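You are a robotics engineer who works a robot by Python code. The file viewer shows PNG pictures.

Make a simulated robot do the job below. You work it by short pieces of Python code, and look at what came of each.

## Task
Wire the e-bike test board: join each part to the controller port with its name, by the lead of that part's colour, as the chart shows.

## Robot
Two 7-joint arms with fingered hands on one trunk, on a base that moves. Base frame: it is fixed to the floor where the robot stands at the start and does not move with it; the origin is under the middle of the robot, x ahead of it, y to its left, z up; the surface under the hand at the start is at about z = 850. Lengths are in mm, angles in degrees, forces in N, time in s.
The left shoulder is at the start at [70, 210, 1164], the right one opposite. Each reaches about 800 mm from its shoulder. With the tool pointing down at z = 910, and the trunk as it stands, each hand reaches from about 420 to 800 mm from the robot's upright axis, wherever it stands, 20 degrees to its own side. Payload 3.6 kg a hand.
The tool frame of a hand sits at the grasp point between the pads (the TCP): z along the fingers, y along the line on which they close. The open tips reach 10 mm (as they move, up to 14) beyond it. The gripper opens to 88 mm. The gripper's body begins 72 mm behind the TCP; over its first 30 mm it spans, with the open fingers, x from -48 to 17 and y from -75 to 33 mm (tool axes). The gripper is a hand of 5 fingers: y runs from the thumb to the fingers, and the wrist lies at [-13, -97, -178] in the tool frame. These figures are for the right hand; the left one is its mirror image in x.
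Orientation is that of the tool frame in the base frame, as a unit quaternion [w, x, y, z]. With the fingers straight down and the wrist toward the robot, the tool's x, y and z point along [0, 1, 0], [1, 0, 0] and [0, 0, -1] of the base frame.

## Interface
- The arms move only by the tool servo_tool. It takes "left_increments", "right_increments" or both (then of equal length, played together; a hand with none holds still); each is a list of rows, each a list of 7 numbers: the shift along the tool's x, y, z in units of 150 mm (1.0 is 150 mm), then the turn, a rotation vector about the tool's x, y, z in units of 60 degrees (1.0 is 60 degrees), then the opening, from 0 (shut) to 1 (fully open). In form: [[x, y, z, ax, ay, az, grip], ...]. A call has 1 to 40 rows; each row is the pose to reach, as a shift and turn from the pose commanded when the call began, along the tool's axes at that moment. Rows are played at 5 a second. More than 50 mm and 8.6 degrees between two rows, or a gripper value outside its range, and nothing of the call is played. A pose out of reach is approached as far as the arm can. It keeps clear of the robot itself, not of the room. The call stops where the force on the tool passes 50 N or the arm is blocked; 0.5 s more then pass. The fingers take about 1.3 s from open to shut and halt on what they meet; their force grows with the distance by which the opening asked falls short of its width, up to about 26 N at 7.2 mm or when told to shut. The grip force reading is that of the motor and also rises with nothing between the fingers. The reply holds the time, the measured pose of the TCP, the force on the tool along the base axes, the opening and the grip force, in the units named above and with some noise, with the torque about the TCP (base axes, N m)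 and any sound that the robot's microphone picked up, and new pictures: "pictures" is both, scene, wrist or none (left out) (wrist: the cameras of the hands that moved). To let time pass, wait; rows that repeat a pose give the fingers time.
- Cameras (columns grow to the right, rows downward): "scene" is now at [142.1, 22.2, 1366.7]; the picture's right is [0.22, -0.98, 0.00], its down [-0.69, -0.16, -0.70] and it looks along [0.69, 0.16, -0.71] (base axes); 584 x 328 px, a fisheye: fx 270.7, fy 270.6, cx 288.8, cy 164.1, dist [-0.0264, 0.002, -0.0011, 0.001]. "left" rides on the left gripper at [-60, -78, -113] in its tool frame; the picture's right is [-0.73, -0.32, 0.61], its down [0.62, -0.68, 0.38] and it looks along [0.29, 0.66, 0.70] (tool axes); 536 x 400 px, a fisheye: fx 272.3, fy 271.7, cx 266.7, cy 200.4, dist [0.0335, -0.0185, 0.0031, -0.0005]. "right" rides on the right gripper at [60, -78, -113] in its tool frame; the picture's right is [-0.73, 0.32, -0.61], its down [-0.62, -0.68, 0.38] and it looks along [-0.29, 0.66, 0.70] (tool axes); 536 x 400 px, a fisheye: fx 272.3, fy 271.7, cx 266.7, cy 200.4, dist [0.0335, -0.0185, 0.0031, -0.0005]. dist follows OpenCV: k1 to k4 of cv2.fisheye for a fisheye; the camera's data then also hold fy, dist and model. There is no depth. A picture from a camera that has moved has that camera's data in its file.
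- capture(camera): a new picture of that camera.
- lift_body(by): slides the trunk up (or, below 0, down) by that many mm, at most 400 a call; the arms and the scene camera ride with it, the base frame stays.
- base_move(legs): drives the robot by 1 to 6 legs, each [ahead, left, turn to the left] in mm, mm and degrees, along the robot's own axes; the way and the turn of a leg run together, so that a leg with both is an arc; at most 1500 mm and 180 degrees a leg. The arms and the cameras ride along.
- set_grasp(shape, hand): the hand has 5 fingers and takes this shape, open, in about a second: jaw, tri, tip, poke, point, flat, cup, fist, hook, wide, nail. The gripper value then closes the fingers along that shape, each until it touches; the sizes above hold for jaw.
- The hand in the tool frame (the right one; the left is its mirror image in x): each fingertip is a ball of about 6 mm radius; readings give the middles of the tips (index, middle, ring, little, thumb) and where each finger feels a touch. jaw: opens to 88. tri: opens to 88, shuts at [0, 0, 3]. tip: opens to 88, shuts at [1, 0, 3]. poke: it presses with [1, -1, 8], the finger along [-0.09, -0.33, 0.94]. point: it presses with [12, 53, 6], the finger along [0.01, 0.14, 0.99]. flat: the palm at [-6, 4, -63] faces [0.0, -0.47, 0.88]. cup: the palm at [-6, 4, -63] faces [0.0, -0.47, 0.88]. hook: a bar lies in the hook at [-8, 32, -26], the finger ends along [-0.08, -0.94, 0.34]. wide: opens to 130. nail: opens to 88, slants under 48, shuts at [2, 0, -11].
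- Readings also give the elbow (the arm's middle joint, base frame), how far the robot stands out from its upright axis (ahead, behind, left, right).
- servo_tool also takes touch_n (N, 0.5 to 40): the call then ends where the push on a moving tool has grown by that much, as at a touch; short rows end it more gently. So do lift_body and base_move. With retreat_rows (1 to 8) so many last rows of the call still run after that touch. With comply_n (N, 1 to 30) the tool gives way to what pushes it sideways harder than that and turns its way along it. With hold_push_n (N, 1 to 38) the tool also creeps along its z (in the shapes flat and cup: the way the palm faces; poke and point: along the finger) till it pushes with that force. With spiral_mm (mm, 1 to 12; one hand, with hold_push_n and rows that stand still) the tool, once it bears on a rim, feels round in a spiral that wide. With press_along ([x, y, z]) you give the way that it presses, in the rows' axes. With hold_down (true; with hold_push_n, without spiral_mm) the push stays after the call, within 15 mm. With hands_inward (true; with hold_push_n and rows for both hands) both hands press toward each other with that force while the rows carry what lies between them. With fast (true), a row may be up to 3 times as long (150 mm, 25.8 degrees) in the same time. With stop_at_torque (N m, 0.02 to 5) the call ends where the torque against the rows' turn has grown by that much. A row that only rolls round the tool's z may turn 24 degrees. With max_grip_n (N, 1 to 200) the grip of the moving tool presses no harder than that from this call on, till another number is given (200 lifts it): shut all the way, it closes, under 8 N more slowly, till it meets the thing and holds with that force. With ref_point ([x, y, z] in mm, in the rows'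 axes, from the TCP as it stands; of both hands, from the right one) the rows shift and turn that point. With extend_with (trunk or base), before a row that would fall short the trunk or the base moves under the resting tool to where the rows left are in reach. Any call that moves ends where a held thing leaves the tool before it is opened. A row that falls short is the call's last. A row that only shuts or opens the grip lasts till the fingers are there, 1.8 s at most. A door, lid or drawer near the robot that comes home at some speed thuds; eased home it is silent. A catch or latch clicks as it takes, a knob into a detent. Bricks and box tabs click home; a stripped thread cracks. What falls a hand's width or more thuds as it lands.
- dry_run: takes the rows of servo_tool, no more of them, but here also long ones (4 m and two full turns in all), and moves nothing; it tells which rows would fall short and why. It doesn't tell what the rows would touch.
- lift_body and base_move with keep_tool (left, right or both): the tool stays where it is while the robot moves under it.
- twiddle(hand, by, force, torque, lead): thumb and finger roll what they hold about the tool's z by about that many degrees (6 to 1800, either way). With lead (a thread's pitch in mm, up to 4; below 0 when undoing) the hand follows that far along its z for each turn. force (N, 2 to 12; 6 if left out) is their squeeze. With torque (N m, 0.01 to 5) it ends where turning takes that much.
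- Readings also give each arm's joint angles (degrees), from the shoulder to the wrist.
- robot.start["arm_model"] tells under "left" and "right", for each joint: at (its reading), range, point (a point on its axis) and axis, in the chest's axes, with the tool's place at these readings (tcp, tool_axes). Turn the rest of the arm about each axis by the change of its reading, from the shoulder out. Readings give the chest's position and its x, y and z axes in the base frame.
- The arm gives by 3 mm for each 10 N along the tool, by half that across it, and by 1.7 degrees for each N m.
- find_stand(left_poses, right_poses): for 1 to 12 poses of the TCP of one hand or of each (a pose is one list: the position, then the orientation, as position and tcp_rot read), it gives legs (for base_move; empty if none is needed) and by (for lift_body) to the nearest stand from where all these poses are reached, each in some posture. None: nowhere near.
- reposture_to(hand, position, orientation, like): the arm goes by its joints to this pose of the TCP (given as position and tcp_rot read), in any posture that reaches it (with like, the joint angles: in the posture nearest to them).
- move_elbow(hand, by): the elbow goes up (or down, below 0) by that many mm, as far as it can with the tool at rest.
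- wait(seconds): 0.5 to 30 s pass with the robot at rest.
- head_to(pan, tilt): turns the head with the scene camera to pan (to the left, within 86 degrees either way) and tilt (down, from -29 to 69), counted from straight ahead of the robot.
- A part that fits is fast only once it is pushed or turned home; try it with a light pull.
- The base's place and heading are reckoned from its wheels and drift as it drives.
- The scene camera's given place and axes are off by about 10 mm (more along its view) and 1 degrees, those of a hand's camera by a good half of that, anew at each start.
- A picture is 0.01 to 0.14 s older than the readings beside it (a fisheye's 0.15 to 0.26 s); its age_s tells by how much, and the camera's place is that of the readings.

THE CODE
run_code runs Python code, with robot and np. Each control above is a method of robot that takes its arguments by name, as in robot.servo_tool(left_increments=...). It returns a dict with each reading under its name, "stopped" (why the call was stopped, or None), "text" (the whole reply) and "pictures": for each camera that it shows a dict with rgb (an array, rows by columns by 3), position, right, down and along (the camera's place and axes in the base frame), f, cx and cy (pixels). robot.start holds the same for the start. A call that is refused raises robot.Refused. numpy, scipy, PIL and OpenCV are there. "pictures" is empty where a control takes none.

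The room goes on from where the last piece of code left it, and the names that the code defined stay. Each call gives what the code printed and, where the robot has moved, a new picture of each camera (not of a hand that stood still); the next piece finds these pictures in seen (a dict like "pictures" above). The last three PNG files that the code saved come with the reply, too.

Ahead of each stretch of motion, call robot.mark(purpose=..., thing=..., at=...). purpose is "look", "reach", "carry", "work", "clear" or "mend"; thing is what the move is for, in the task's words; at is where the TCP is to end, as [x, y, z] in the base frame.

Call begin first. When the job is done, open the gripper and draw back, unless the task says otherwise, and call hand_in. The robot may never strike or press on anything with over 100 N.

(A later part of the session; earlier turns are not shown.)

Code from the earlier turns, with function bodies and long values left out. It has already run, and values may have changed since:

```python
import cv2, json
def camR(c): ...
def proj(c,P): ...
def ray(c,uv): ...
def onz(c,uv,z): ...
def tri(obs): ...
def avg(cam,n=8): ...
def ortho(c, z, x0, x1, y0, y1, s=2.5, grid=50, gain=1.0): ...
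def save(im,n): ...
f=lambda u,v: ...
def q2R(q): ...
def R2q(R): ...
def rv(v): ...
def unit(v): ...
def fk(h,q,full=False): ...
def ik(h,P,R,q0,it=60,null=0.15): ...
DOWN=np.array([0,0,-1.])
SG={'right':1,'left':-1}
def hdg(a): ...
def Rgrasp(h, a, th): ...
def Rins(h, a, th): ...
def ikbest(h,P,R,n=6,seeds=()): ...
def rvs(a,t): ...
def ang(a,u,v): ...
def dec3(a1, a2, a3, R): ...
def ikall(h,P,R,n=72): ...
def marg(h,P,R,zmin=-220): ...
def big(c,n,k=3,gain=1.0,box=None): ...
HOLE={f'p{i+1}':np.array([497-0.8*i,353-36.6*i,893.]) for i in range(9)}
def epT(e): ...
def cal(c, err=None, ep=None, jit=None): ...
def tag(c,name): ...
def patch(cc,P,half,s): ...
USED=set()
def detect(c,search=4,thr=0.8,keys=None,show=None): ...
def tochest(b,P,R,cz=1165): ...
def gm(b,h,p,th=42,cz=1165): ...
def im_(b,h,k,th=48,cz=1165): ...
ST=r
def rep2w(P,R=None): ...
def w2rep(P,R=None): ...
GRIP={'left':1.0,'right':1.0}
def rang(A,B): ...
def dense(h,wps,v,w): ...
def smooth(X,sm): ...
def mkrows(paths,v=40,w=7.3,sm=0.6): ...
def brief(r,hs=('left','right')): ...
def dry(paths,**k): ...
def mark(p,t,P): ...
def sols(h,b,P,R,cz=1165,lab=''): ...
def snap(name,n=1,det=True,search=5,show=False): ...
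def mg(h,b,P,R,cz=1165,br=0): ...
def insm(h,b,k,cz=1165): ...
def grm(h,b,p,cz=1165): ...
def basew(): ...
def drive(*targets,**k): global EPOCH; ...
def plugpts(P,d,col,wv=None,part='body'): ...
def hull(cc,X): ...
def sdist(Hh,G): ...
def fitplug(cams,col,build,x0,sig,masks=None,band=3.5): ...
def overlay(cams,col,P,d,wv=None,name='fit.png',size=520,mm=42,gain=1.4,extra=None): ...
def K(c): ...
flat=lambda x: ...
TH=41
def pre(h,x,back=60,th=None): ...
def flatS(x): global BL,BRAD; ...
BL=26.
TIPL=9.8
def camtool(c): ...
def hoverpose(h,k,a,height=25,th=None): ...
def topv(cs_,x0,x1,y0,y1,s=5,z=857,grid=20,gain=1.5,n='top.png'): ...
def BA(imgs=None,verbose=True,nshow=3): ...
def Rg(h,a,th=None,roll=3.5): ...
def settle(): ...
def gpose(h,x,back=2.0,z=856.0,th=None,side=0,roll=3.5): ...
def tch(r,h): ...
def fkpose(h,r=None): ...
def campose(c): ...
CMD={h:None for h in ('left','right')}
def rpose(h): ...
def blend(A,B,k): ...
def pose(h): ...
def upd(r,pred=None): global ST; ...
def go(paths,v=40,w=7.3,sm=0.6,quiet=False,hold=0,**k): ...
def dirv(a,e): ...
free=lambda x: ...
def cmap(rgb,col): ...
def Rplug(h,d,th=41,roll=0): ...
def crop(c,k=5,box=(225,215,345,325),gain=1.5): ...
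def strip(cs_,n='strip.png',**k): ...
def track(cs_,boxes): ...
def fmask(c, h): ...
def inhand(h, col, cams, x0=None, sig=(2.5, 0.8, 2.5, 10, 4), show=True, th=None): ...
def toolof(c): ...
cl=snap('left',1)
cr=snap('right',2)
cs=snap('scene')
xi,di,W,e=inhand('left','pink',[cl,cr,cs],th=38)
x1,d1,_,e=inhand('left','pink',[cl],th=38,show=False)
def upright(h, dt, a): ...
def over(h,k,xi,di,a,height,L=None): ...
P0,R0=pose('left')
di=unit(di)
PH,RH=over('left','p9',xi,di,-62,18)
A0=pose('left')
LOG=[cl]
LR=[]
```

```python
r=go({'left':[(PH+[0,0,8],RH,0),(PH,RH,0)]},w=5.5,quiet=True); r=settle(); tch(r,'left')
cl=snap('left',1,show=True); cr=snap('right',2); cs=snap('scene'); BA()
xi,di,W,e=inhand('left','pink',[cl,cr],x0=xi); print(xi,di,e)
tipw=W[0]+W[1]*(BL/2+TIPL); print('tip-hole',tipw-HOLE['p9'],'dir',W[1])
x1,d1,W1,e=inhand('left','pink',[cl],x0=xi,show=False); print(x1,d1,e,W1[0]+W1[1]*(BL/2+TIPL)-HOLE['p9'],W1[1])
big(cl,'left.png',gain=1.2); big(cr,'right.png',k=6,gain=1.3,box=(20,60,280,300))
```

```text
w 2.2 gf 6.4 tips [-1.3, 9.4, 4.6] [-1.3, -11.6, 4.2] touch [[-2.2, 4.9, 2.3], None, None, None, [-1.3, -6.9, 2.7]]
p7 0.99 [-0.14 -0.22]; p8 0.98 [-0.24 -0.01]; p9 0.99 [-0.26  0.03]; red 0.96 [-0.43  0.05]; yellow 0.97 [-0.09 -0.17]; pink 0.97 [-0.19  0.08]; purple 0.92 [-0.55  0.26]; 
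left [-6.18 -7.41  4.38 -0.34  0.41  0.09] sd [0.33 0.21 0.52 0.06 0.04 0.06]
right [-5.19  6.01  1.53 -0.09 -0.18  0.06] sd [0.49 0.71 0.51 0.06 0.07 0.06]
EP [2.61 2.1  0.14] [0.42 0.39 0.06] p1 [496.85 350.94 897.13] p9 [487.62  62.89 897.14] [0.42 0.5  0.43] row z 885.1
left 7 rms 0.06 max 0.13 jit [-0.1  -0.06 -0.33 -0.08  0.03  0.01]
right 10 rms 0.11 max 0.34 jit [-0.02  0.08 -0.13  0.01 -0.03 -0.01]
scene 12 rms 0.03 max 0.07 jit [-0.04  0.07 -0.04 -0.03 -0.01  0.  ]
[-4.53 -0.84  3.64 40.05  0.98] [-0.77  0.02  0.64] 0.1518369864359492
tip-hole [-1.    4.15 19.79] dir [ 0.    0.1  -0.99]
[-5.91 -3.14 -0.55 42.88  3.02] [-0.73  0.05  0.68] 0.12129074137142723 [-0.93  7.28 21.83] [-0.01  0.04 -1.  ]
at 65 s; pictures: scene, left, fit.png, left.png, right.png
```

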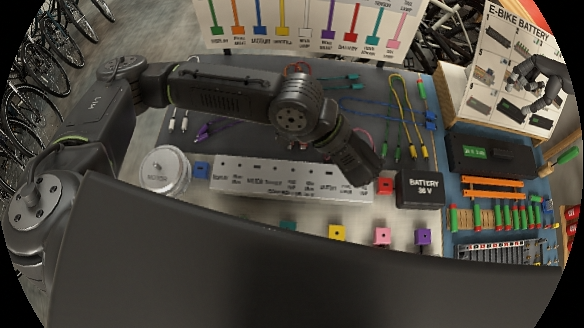

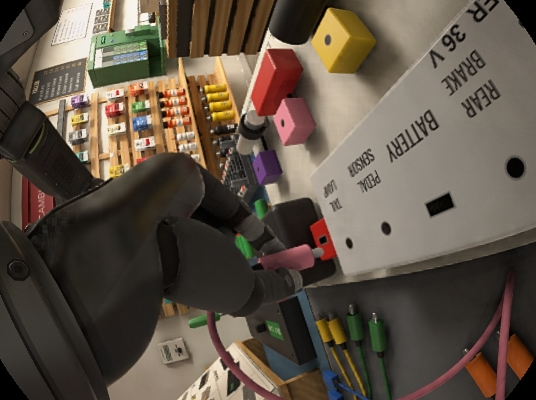

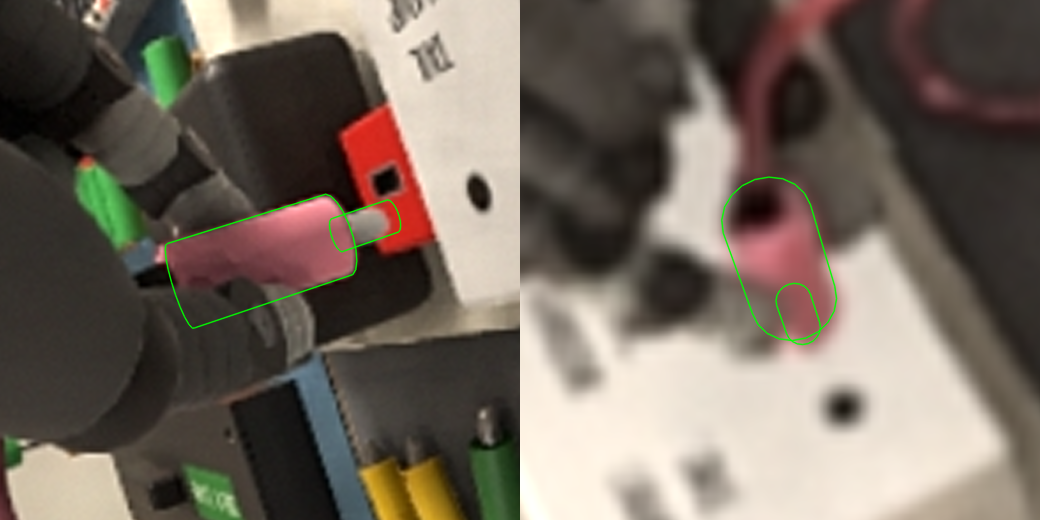

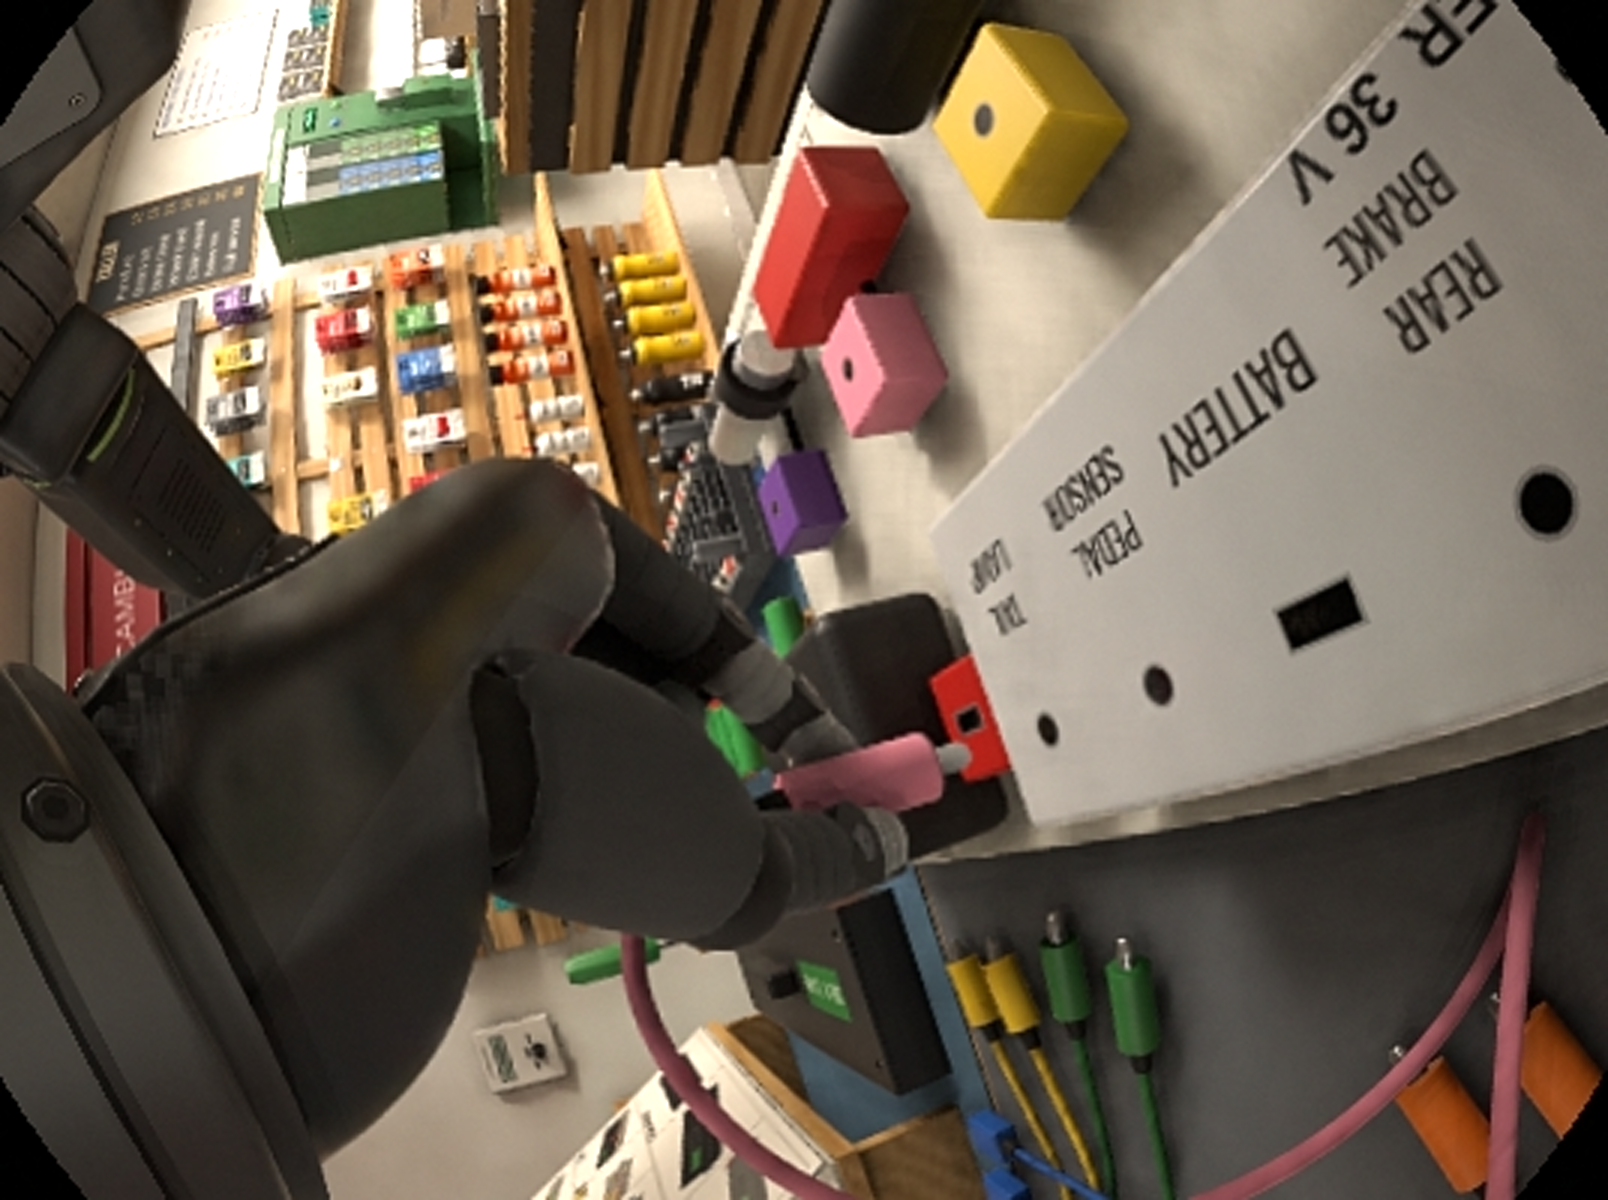

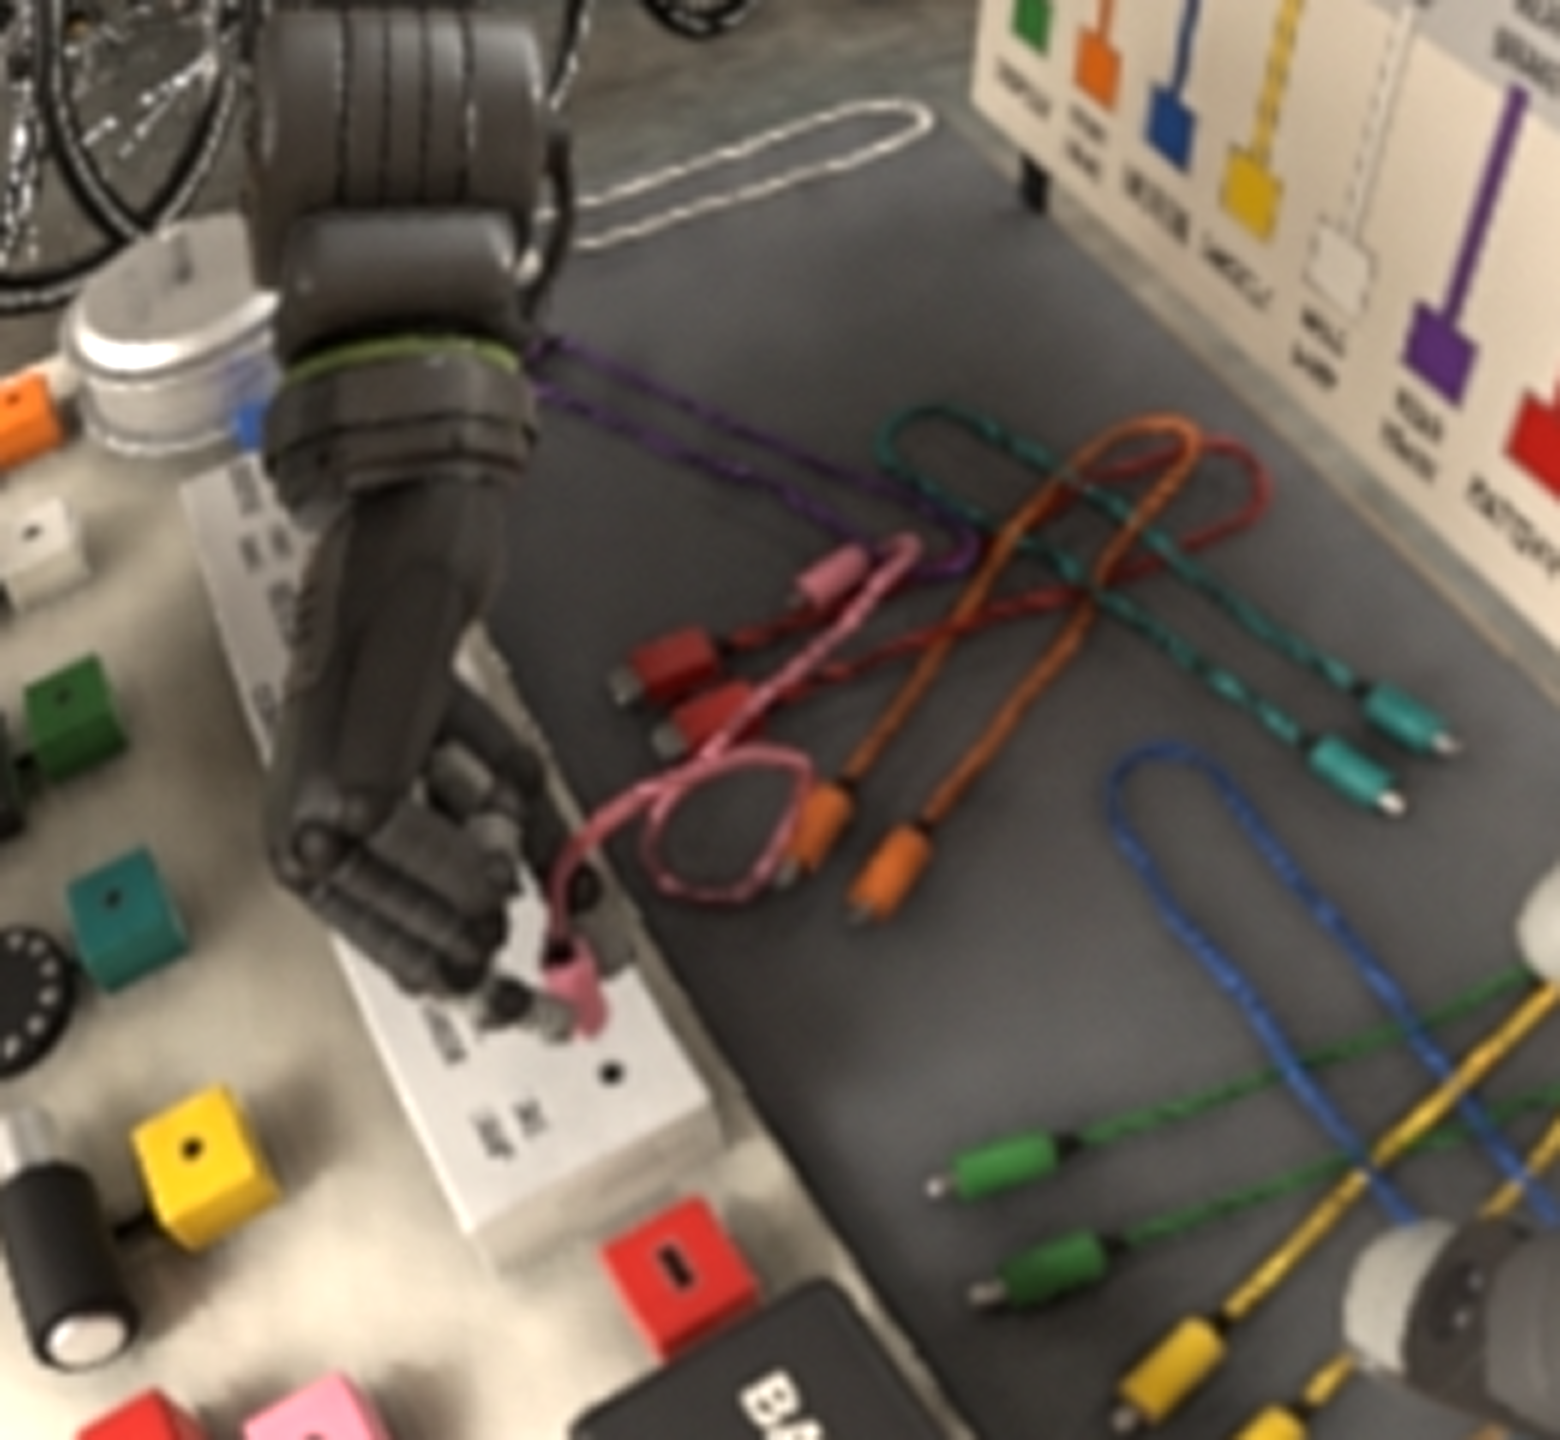

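```python
TIPL=9.0
xi,di,W,e=inhand('left','pink',[cl,cr],x0=np.array([-4,-0.85,4.6,39,0]),sig=(1.5,0.1,1.5,5,0.3)); print(xi,di,e)
tipw=W[0]+W[1]*(BL/2+TIPL); print('tip-hole',tipw-HOLE['p9'],'dir',W[1])
Pt,Rt=toolof(cl); print('tool by camera',Pt,'commanded',pose('left')[0],rang(Rt,pose('left')[1]))
def setpose(h,c): CMD[h]=w2rep(*toolof(c))
setpose('left',cl)
P1,R1=over('left','p9',xi,di,-62,4); mark('work','pink lead plug into the TAIL LAMP port',P1-[0,0,13])
r=go({'left':[(P1,R1,0)]},v=8,w=3,sm=0.4,quiet=True)
r=go({'left':[(P1-[0,0,11],R1,0)]},v=1.5,sm=0.2,touch_n=2.5); tch(r,'left'); print('depth',P1[2]-4-pose('left')[0][2])
cl2=snap('left',1,det=False); strip([cl,cl2],box=(235,205,375,315))
```

```text
[-4.54 -0.83  3.68 38.87  0.19] [-0.78  0.    0.63] 0.15250275871762337
tip-hole [-0.92  4.58 20.61] dir [ 0.01  0.13 -0.99]
tool by camera [485.76  63.65 945.32] commanded [486.75  62.45 944.14] 0.1402371358161874
t 68.4 stopped: stopped in row 6 (left hand): the force on the tool changed by as much as was asked; the commanded pose now lies on the row's line, as far along as the tool got | base [175.3, 196.6, -9.8] chest z 1224.5
  >> left_touch [[-1.0, 5.4, 3.5], None, None, None, [-1.6, -7.2, 3.2]]
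  >> left joints allow a turn about the tool's z of [140.0, -120.0]
  >> stopped in row 6 (left hand) the force on the tool changed by as much as was asked; the commanded pose now lies on the row's line, as far along as the tool got
  left [487.56  61.69 924.  ] F [0.3, 0.8, -0.6] w 3.0 gf 8.2 q [ 55  37 -91 123  71 -29 -83]
   w 3.0 gf 8.2 tips [-0.5, 8.3, 3.7] [-1.5, -11.3, 3.9] touch [[-1.0, 5.4, 3.5], None, None, None, [-1.6, -7.2, 3.2]]
depth 0.9816206859932208
at 69 s; pictures: scene, left, fit.png, strip.png
```

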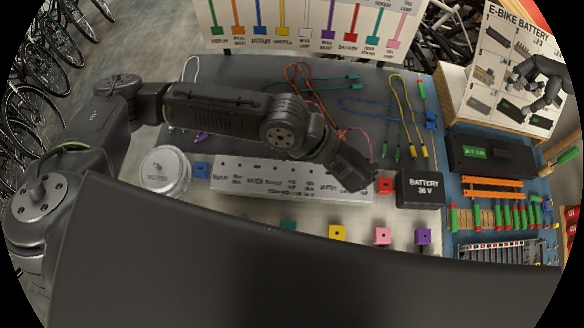

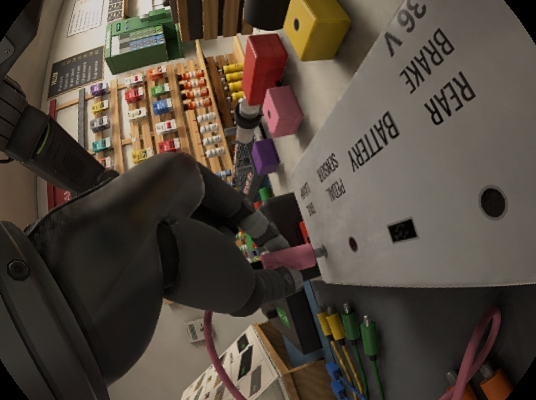

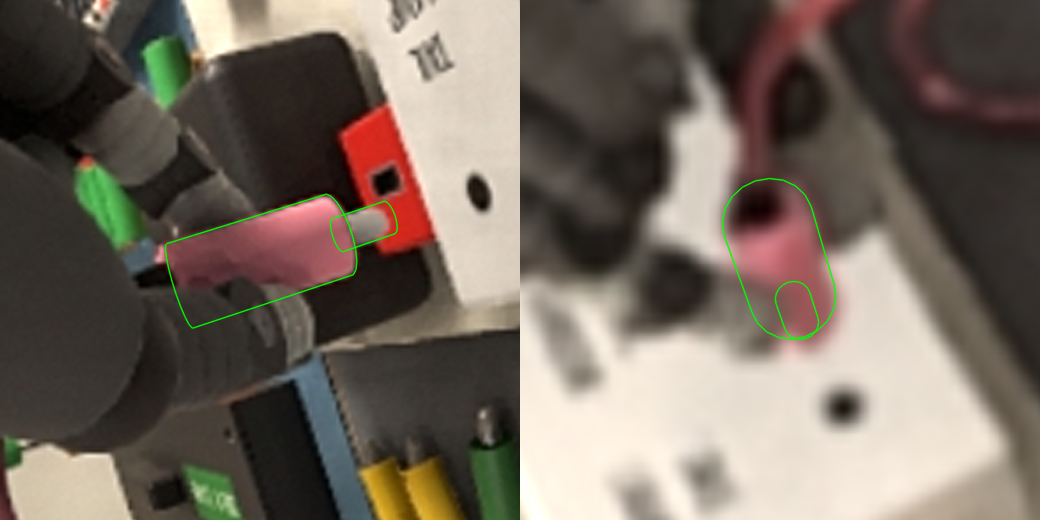

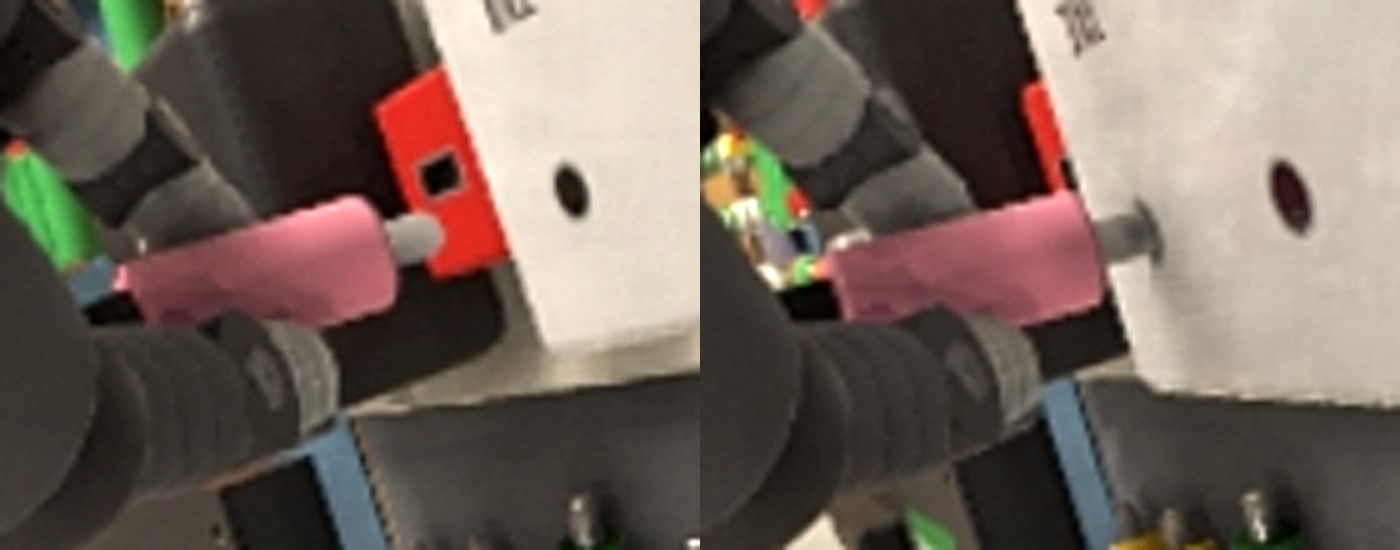

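```python
cl2=snap('left',2,show=True); cr2=snap('right',2,det=False); BA(verbose=False); print(cl2['jit'])
x2,d2,W,e=inhand('left','pink',[cl2,cr2],x0=xi,sig=(1.5,0.3,1.5,5,1)); print(x2,'tip-hole',W[0]+W[1]*(BL/2+TIPL)-HOLE['p9'],W[1])
an=np.linspace(0,2*np.pi,12,endpoint=False); ring=HOLE['p9']+3.2*np.c_[np.cos(an),np.sin(an),0*an]
overlay([K(cl2),K(cr2)],None,HOLE['p9']+[0,0,4],None,name='z.png',size=700,mm=14,gain=1.2,extra=ring)
```

```text
p7 0.98 [-0.85  2.6 ]; p8 0.98 [-0.9   3.48]; pink 0.96 [1.14 4.57]; 
[-0.78  0.83  0.35 -0.08 -0.04  0.03]
[-5.84 -1.33  2.52 42.25 -0.22] tip-hole [-0.42  1.11  0.06] [ 0.04 -0.05 -1.  ]
at 69 s; pictures: fit.png, z.png
```

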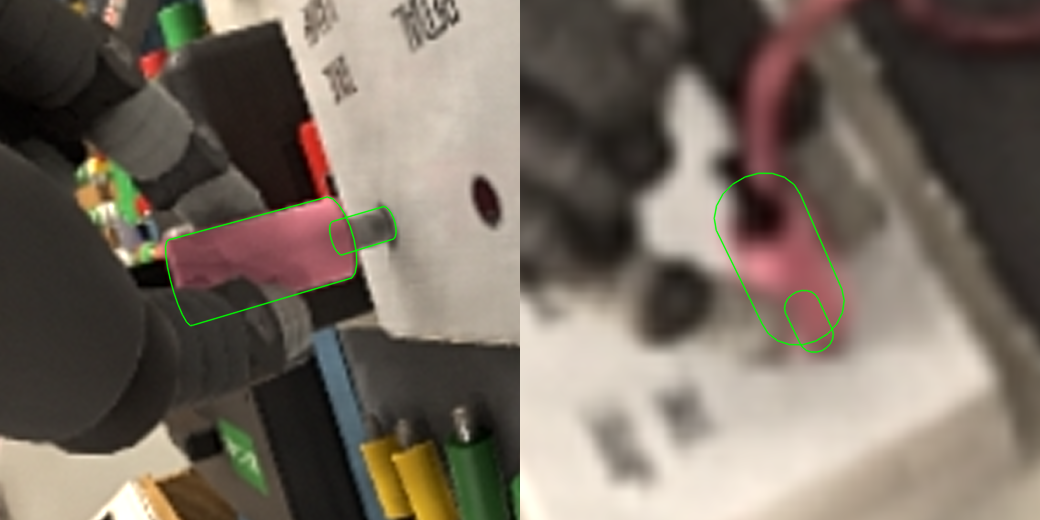

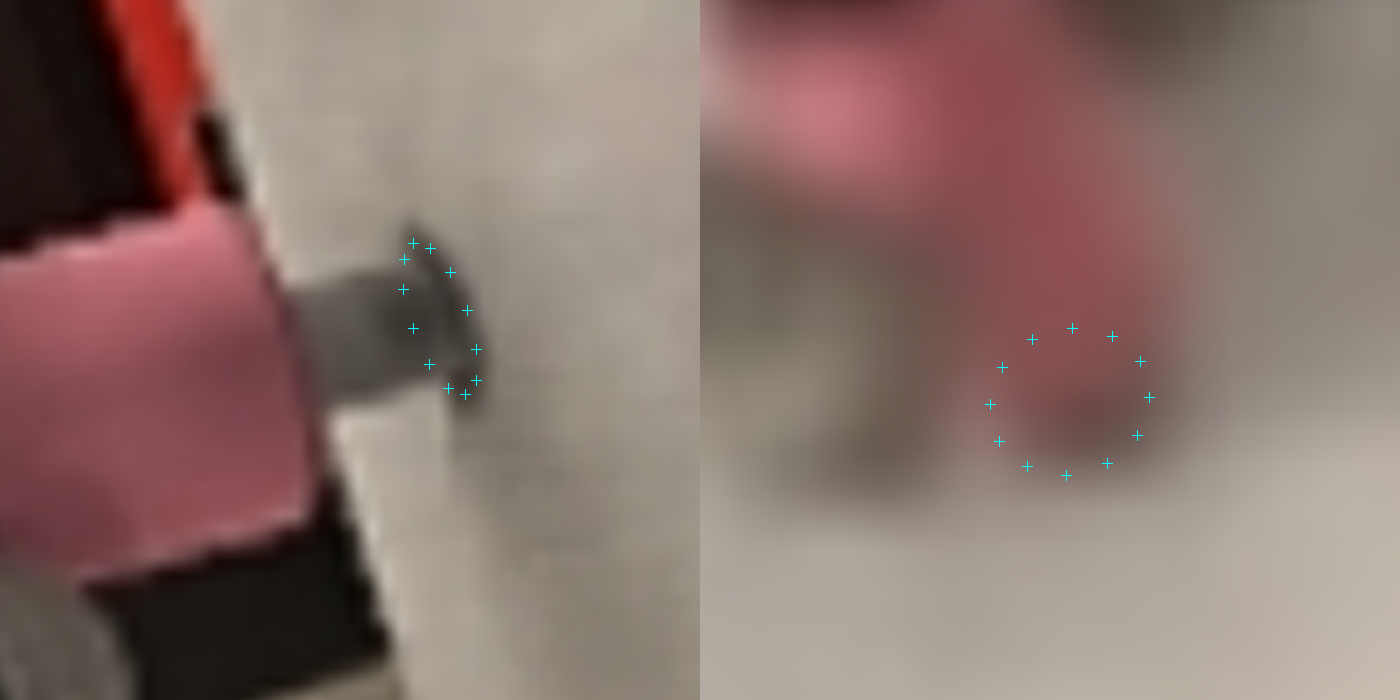

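```python
P0,R0=pose('left'); Z0=P0[2]
r=go({'left':[(P0-[0,0,10],R0,0)]},v=1.3,sm=0.2,touch_n=7); tch(r,'left'); print('went',Z0-pose('left')[0][2])
cl3=snap('left',1,det=False); strip([cl2,cl3],box=(235,205,375,315))
```

```text
t 70.8 stopped: stopped in row 9 (left hand): the force on the tool changed by as much as was asked; the commanded pose now lies on the row's line, as far along as the tool got | base [175.3, 196.6, -9.8] chest z 1224.5
  >> left_touch [[-1.3, 7.0, 3.2], None, None, None, [-2.5, -7.1, 2.8]]
  >> left joints allow a turn about the tool's z of [140.0, -120.0]
  >> stopped in row 9 (left hand) the force on the tool changed by as much as was asked; the commanded pose now lies on the row's line, as far along as the tool got
  left [486.54  60.82 919.1 ] F [0.0, 0.5, 1.7] w 3.6 gf 13.9 q [ 55  37 -91 123  71 -28 -83]
   w 3.6 gf 13.9 tips [-1.6, 9.6, 3.8] [-1.1, -10.3, 2.5] touch [[-1.3, 7.0, 3.2], None, None, None, [-2.5, -7.1, 2.8]]
went 4.899999999999977
at 71 s; pictures: scene, left, strip.png
```

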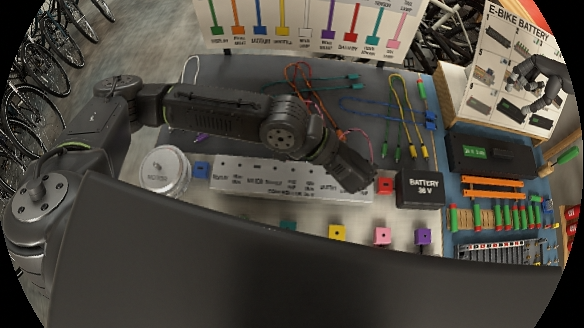

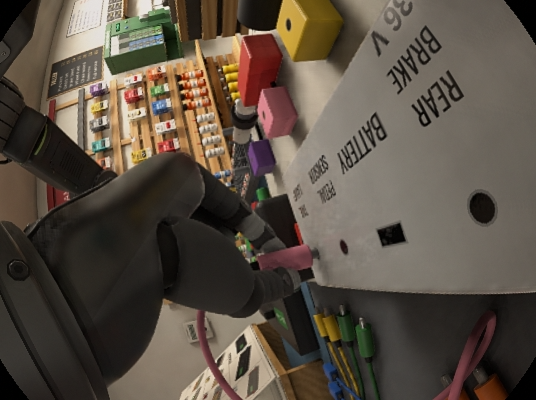

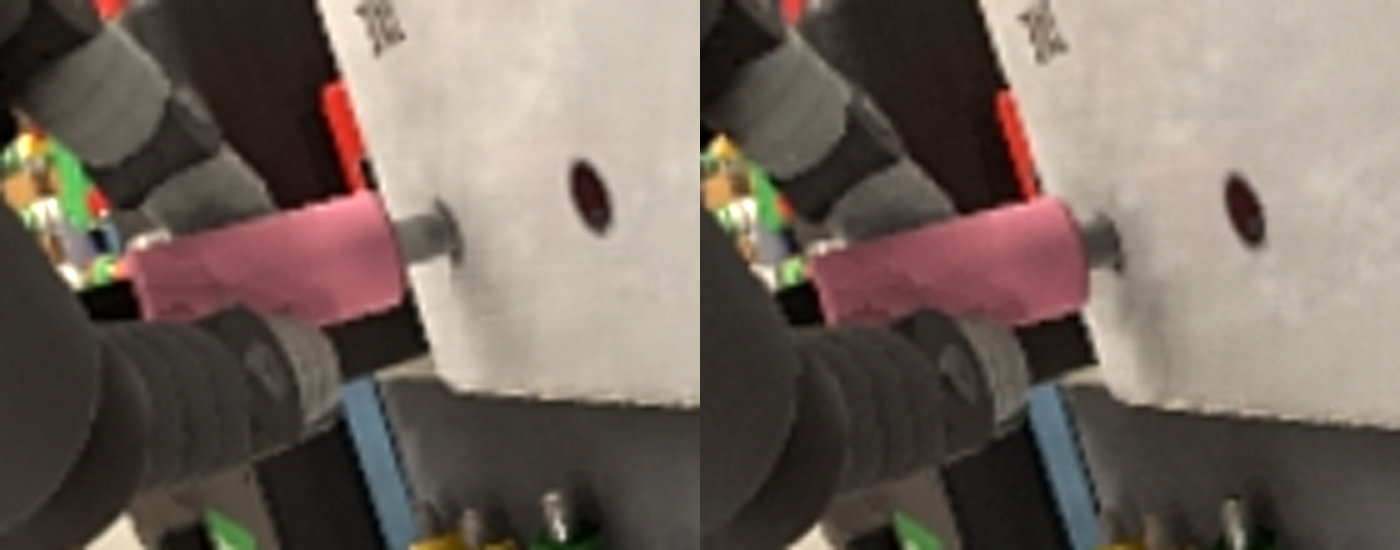

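```python
P0,R0=pose('left')
r=go({'left':[(P0-[0,0,12],R0,0)]},v=1.5,sm=0.2,touch_n=14); tch(r,'left'); print('went',Z0-pose('left')[0][2])
cl4=snap('left',1,det=False); strip([cl3,cl4],box=(235,205,375,315))
```

```text
t 73.0 stopped: None | base [175.3, 196.6, -9.8] chest z 1225.2
  >> left_touch [[-0.9, 4.8, 3.3], None, None, None, [-0.8, -6.8, 2.9]]
  >> left joints allow a turn about the tool's z of [140.0, -120.0]
  >> heard snap
  left [488.54  61.32 912.5 ] F [1.1, -0.5, 14.8] w 3.3 gf 14.0 q [ 54  36 -92 122  72 -27 -85]
   w 3.3 gf 14.0 tips [-0.7, 7.7, 2.5] [-0.9, -10.8, 2.6] touch [[-0.9, 4.8, 3.3], None, None, None, [-0.8, -6.8, 2.9]]
went 11.5
at 73 s; pictures: scene, left, strip.png
```

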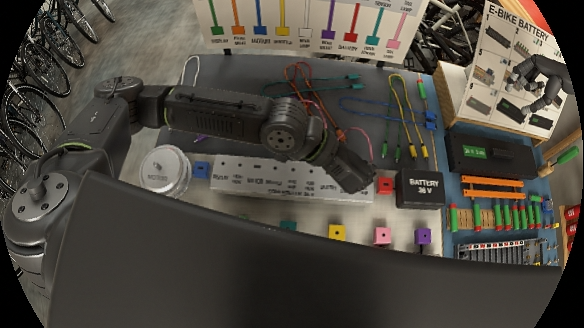

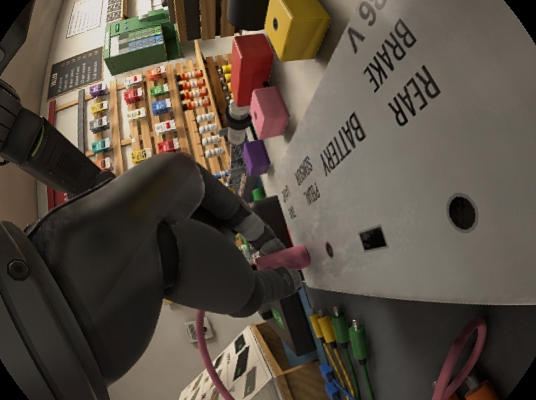

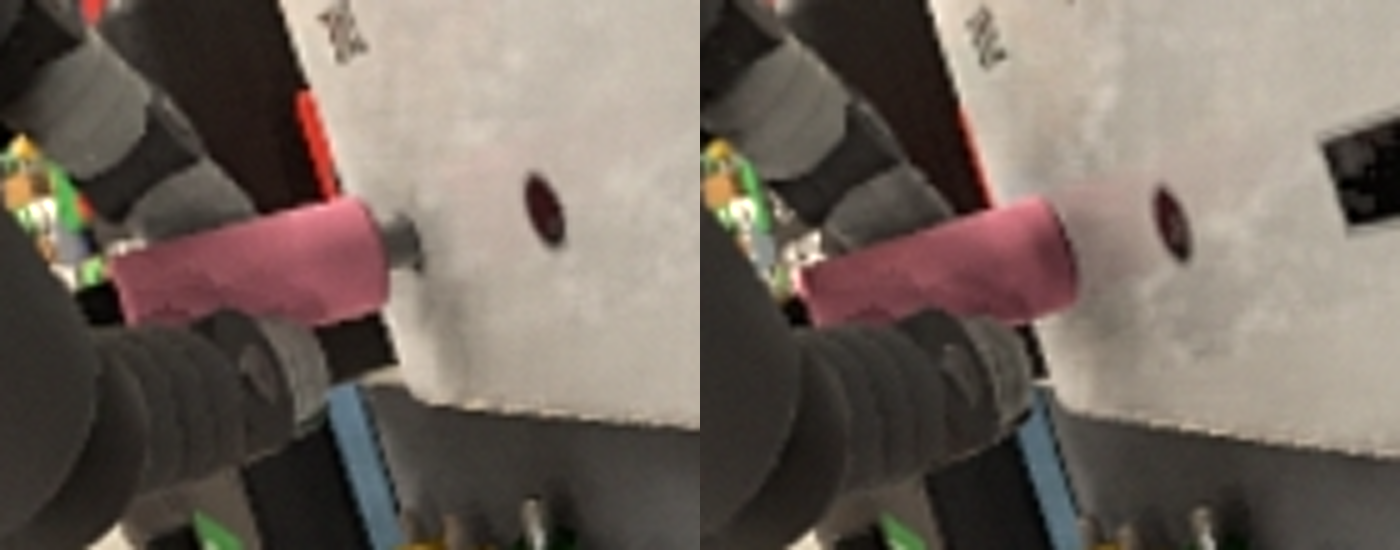

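```python
USED.add('p9')
def release(h,g=0.27,back=35):
    P0,R0=rep2w(*rpose(h)); CMD[h]=rpose(h)
    F=max(0,ST[h+'_force'][2]); up=F*0.3
    mark('clear','seated plug',P0-R0[:,2]*back)
    rows=[[*map(float,R0.T@[0,0,up]/150),0,0,0,GRIP[h]],[*map(float,R0.T@[0,0,up]/150),0,0,0,g]]
    r=upd(robot.servo_tool(**{h+'_increments':rows})); GRIP[h]=g; tch(r,h); print('   F',r[h+'_force'],r['stopped'])
    return r
r=release('left')
P0,R0=pose('left')
xA=np.array([648,226,857,192.]); R=Rg('left',xA[3],roll=0); P=xA[:3]-90*R[:,2]+[0,0,25]
path={'left':[(P0-R0[:,2]*35+[0,0,8],R0,0.27),(P0-R0[:,2]*70+[0,0,60],R0,0.27),(P+[-20,0,50],blend((P0,R0),(P,R),0.85)[1],0.27),(P,R,0.27)]}
d=dry(path)
if 'every row' in d['text']:
    mark('reach','pink lead, second plug',xA[:3]); r=go(path); settle()
    cl=snap('left',2,show=True); cr=snap('right',2); cs=snap('scene'); BA()
    big(cl,'left.png',gain=1.4); big(cr,'right.png',k=6,gain=1.3,box=(20,60,280,300))
```

```text
w 24.7 gf 0.1 tips [0.0, 18.0, 2.7] [0.0, -19.2, 1.8] touch None
   F [0.3, -0.1, 0.2] None
21 rows: every row is in reach
left fingertips at the last pose, as now bent (base frame): [[704.0, 217.0, 946.0], [733.0, 245.0, 973.0], [748.0, 251.0, 970.0], [757.0, 254.0, 968.0], [697.0, 254.0, 946.0]]
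t 79.4 stopped: None | base [175.3, 196.6, -9.8] chest z 1225.3
  >> left joints allow a turn about the tool's z of [10.0, -130.0]
  left [705.19 238.93 949.17] F [-0.4, 0.3, 0.5] w 24.8 gf 0.1 q [ 70  36 -83  61 133 -78 -40]
p2 0.95 [-1.06  0.26]; p3 0.99 [-1.2  -0.05]; p4 0.99 [-1.2  -0.27]; p5 0.94 [-1.21 -0.25]; p6 0.97 [-1.15 -0.93]; p7 0.99 [-1.38 -1.2 ]; p8 0.99 [-1.43 -1.28]; red 0.97 [-1.67 -1.78]; yellow 0.99 [-2.39 -1.  ]; pink 0.95 [-2.57 -1.71]; 
left [-6.02 -7.19  4.81 -0.33  0.4   0.13] sd [0.29 0.18 0.48 0.05 0.04 0.06]
right [-5.34  6.54  1.5  -0.1  -0.16  0.1 ] sd [0.46 0.65 0.49 0.05 0.07 0.05]
EP [2.64 2.09 0.15] [0.41 0.38 0.05] p1 [497.   350.84 896.73] p9 [487.53  62.69 896.74] [0.4  0.47 0.38] row z 884.7
left 10 rms 0.09 max 0.19 jit [ 0.19  0.21  0.47 -0.06 -0.06  0.02]
right 17 rms 0.06 max 0.21 jit [ 0.09  0.08 -0.04 -0.01 -0.01  0.  ]
scene 13 rms 0.03 max 0.07 jit [-0.09 -0.01  0.06 -0.02  0.01  0.  ]
at 80 s; pictures: scene, left, left.png, right.png
```

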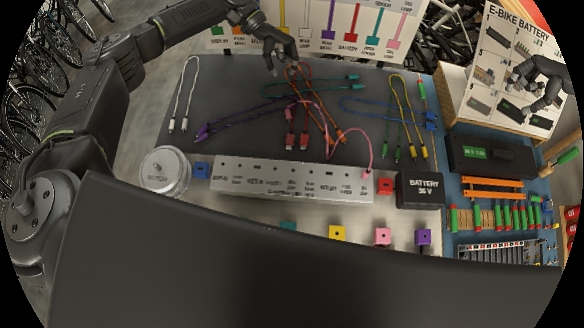

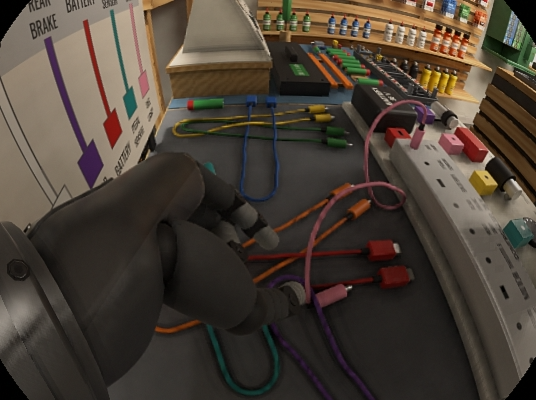

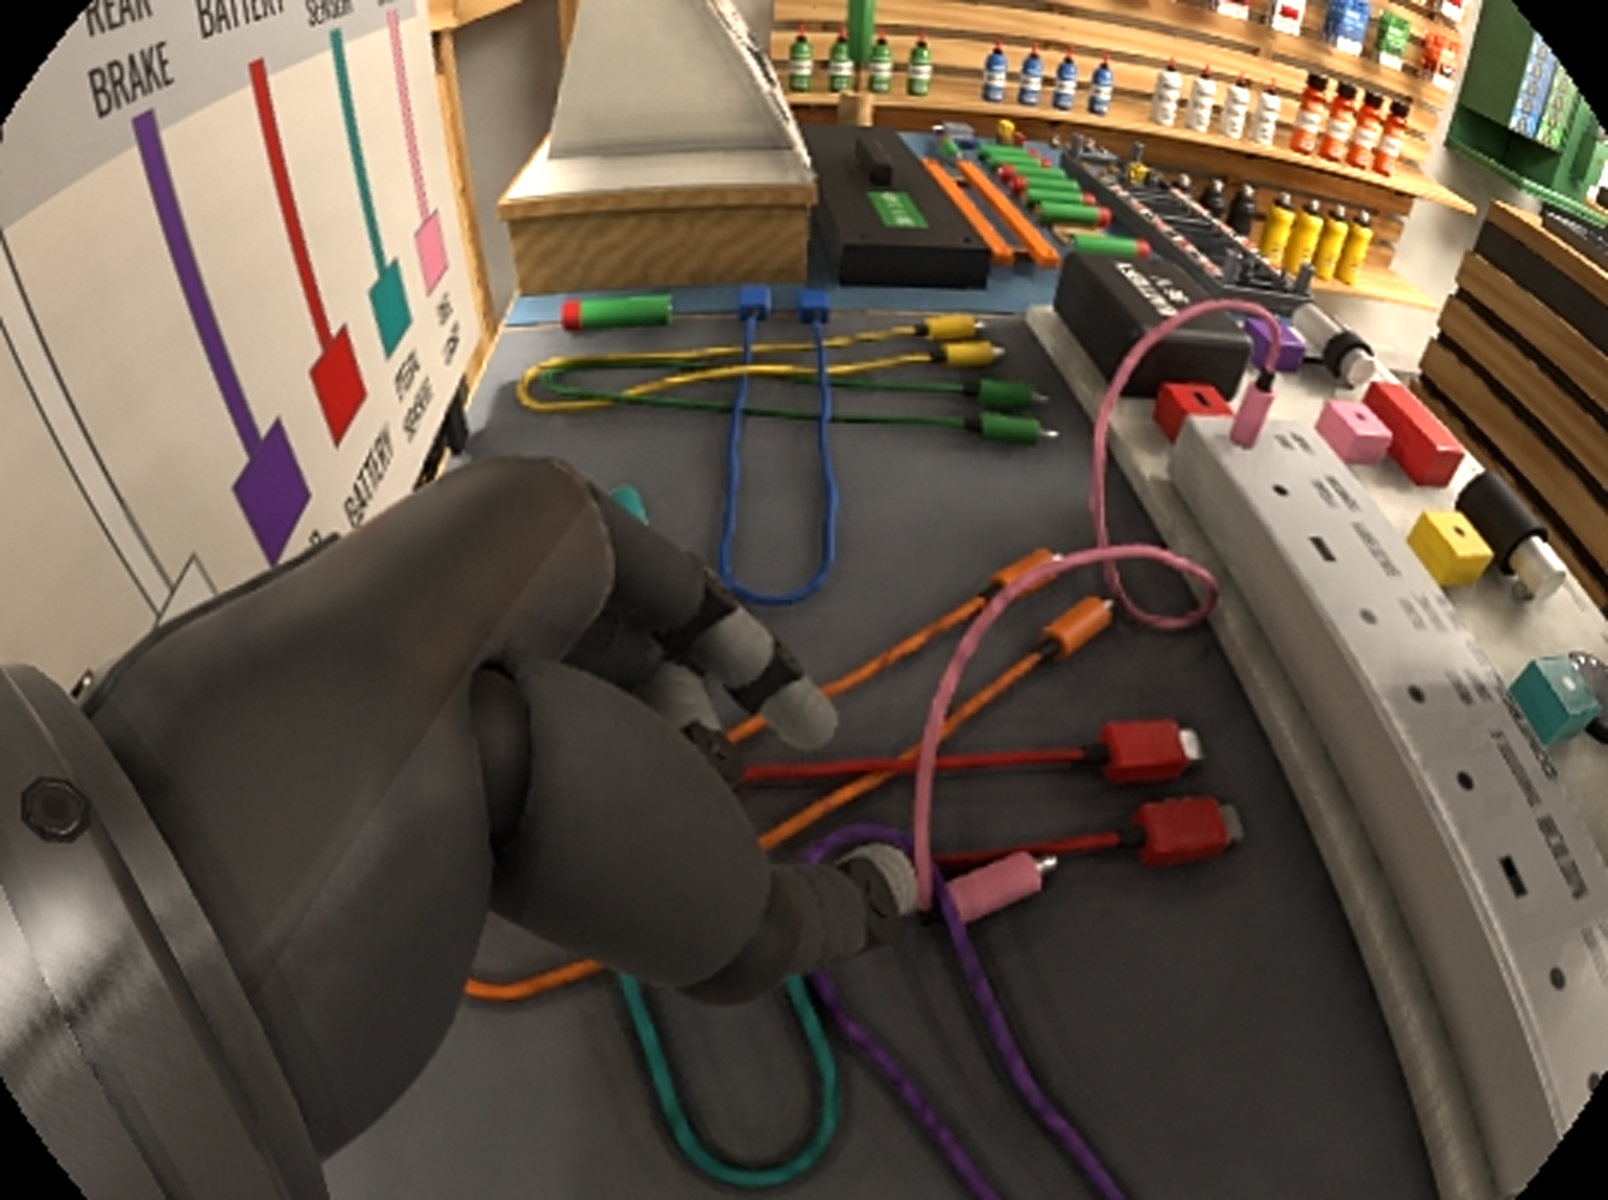

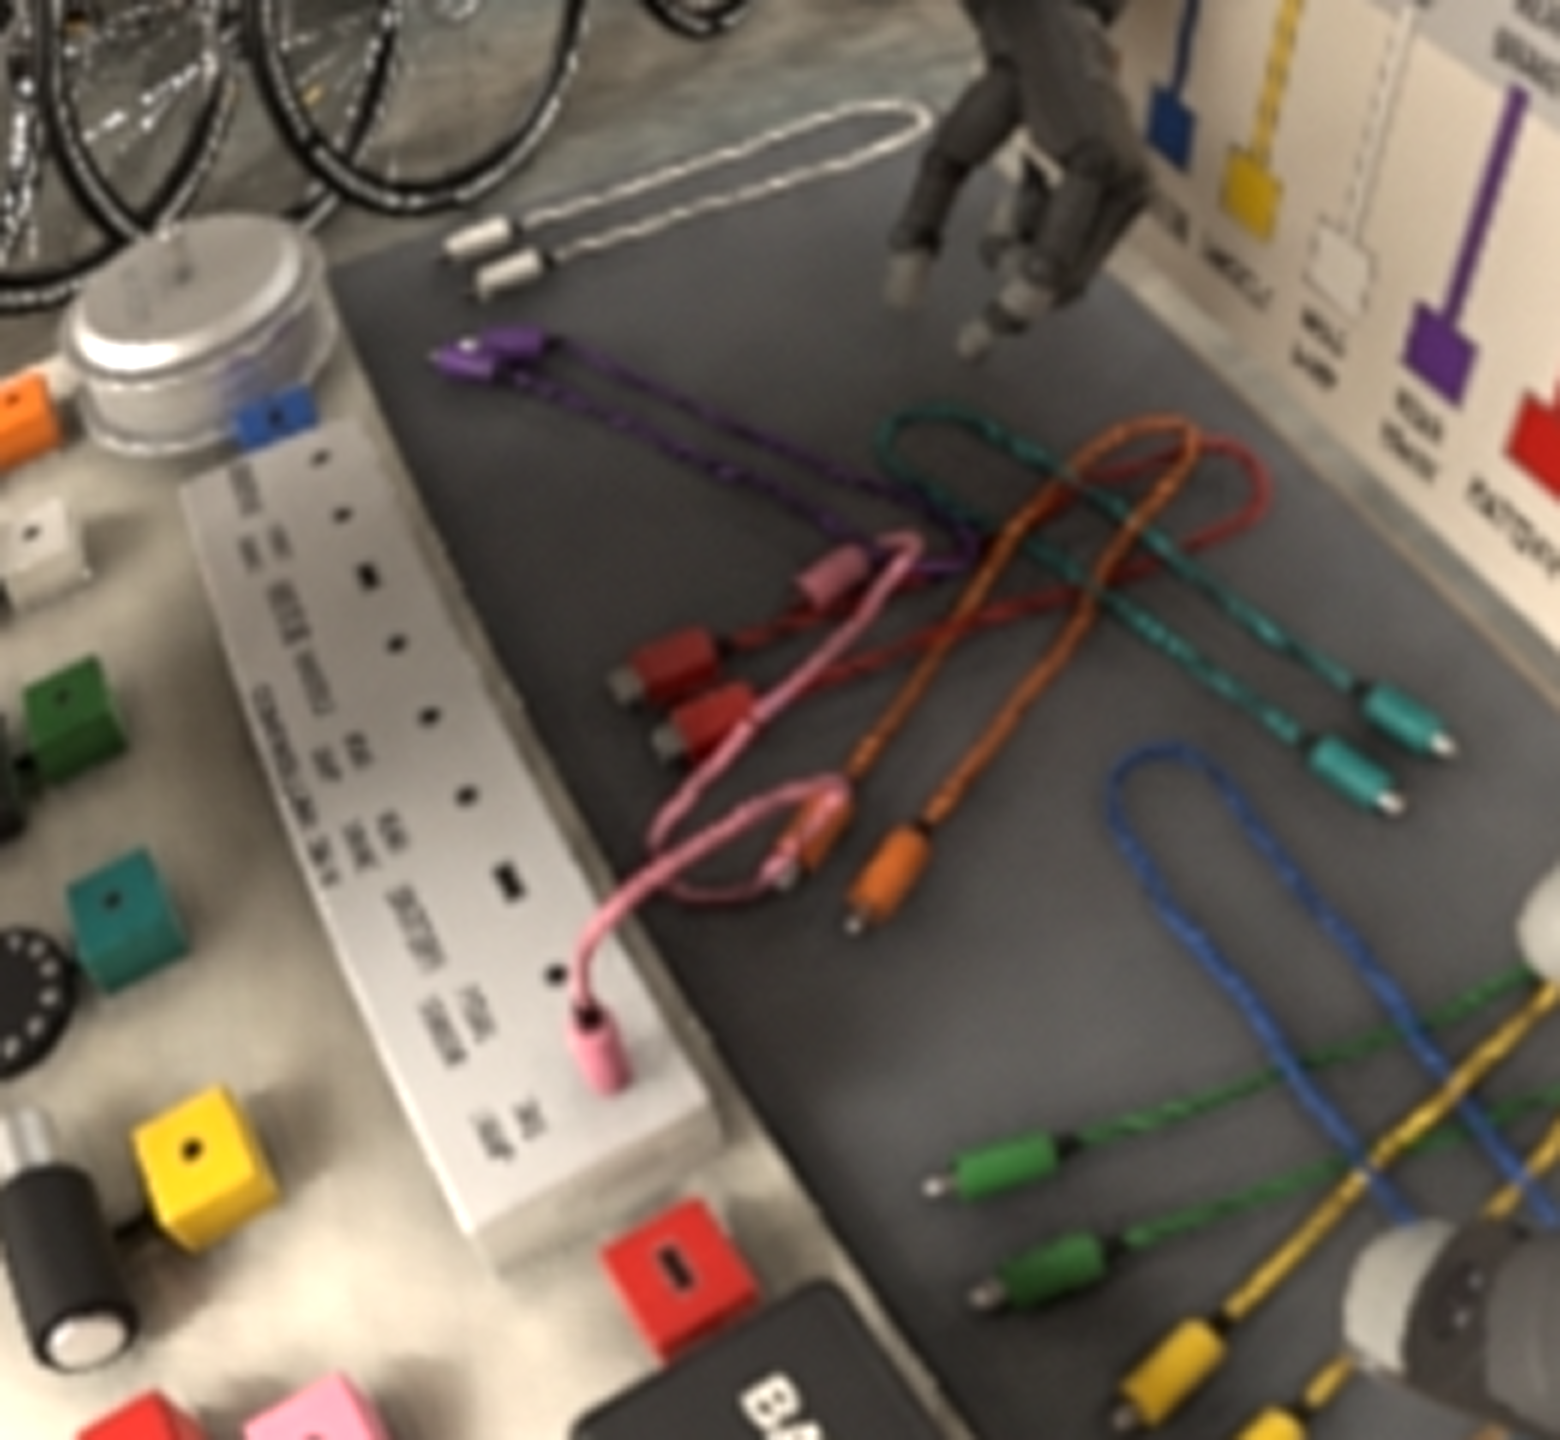

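```python
V=[K(cl),K(cr),K(cs)]
xA,e=fitplug(V,'pink',free,np.array([648,226,857,203,0]),[4,4,2,15,8]); print(xA,e)
overlay(V,'pink',*free(xA),mm=50)
save(np.hstack([ortho(v,862,590,730,160,290,s=5,grid=20,gain=1.7) for v in V]),'top.png')
g=lambda u,v:((u+.5)/6-.5+20,(v+.5)/6-.5+60)
print(tri([(V[0],f(938,880)),(V[1],g(878,552))]))
```

```text
[647.22 226.08 858.66 200.17 -18.  ] 0.19695491938697485
(array([665.9 , 223.37, 863.98]), [1.3216163493607587, 0.5079165475607154])
at 80 s; pictures: fit.png, top.png
```

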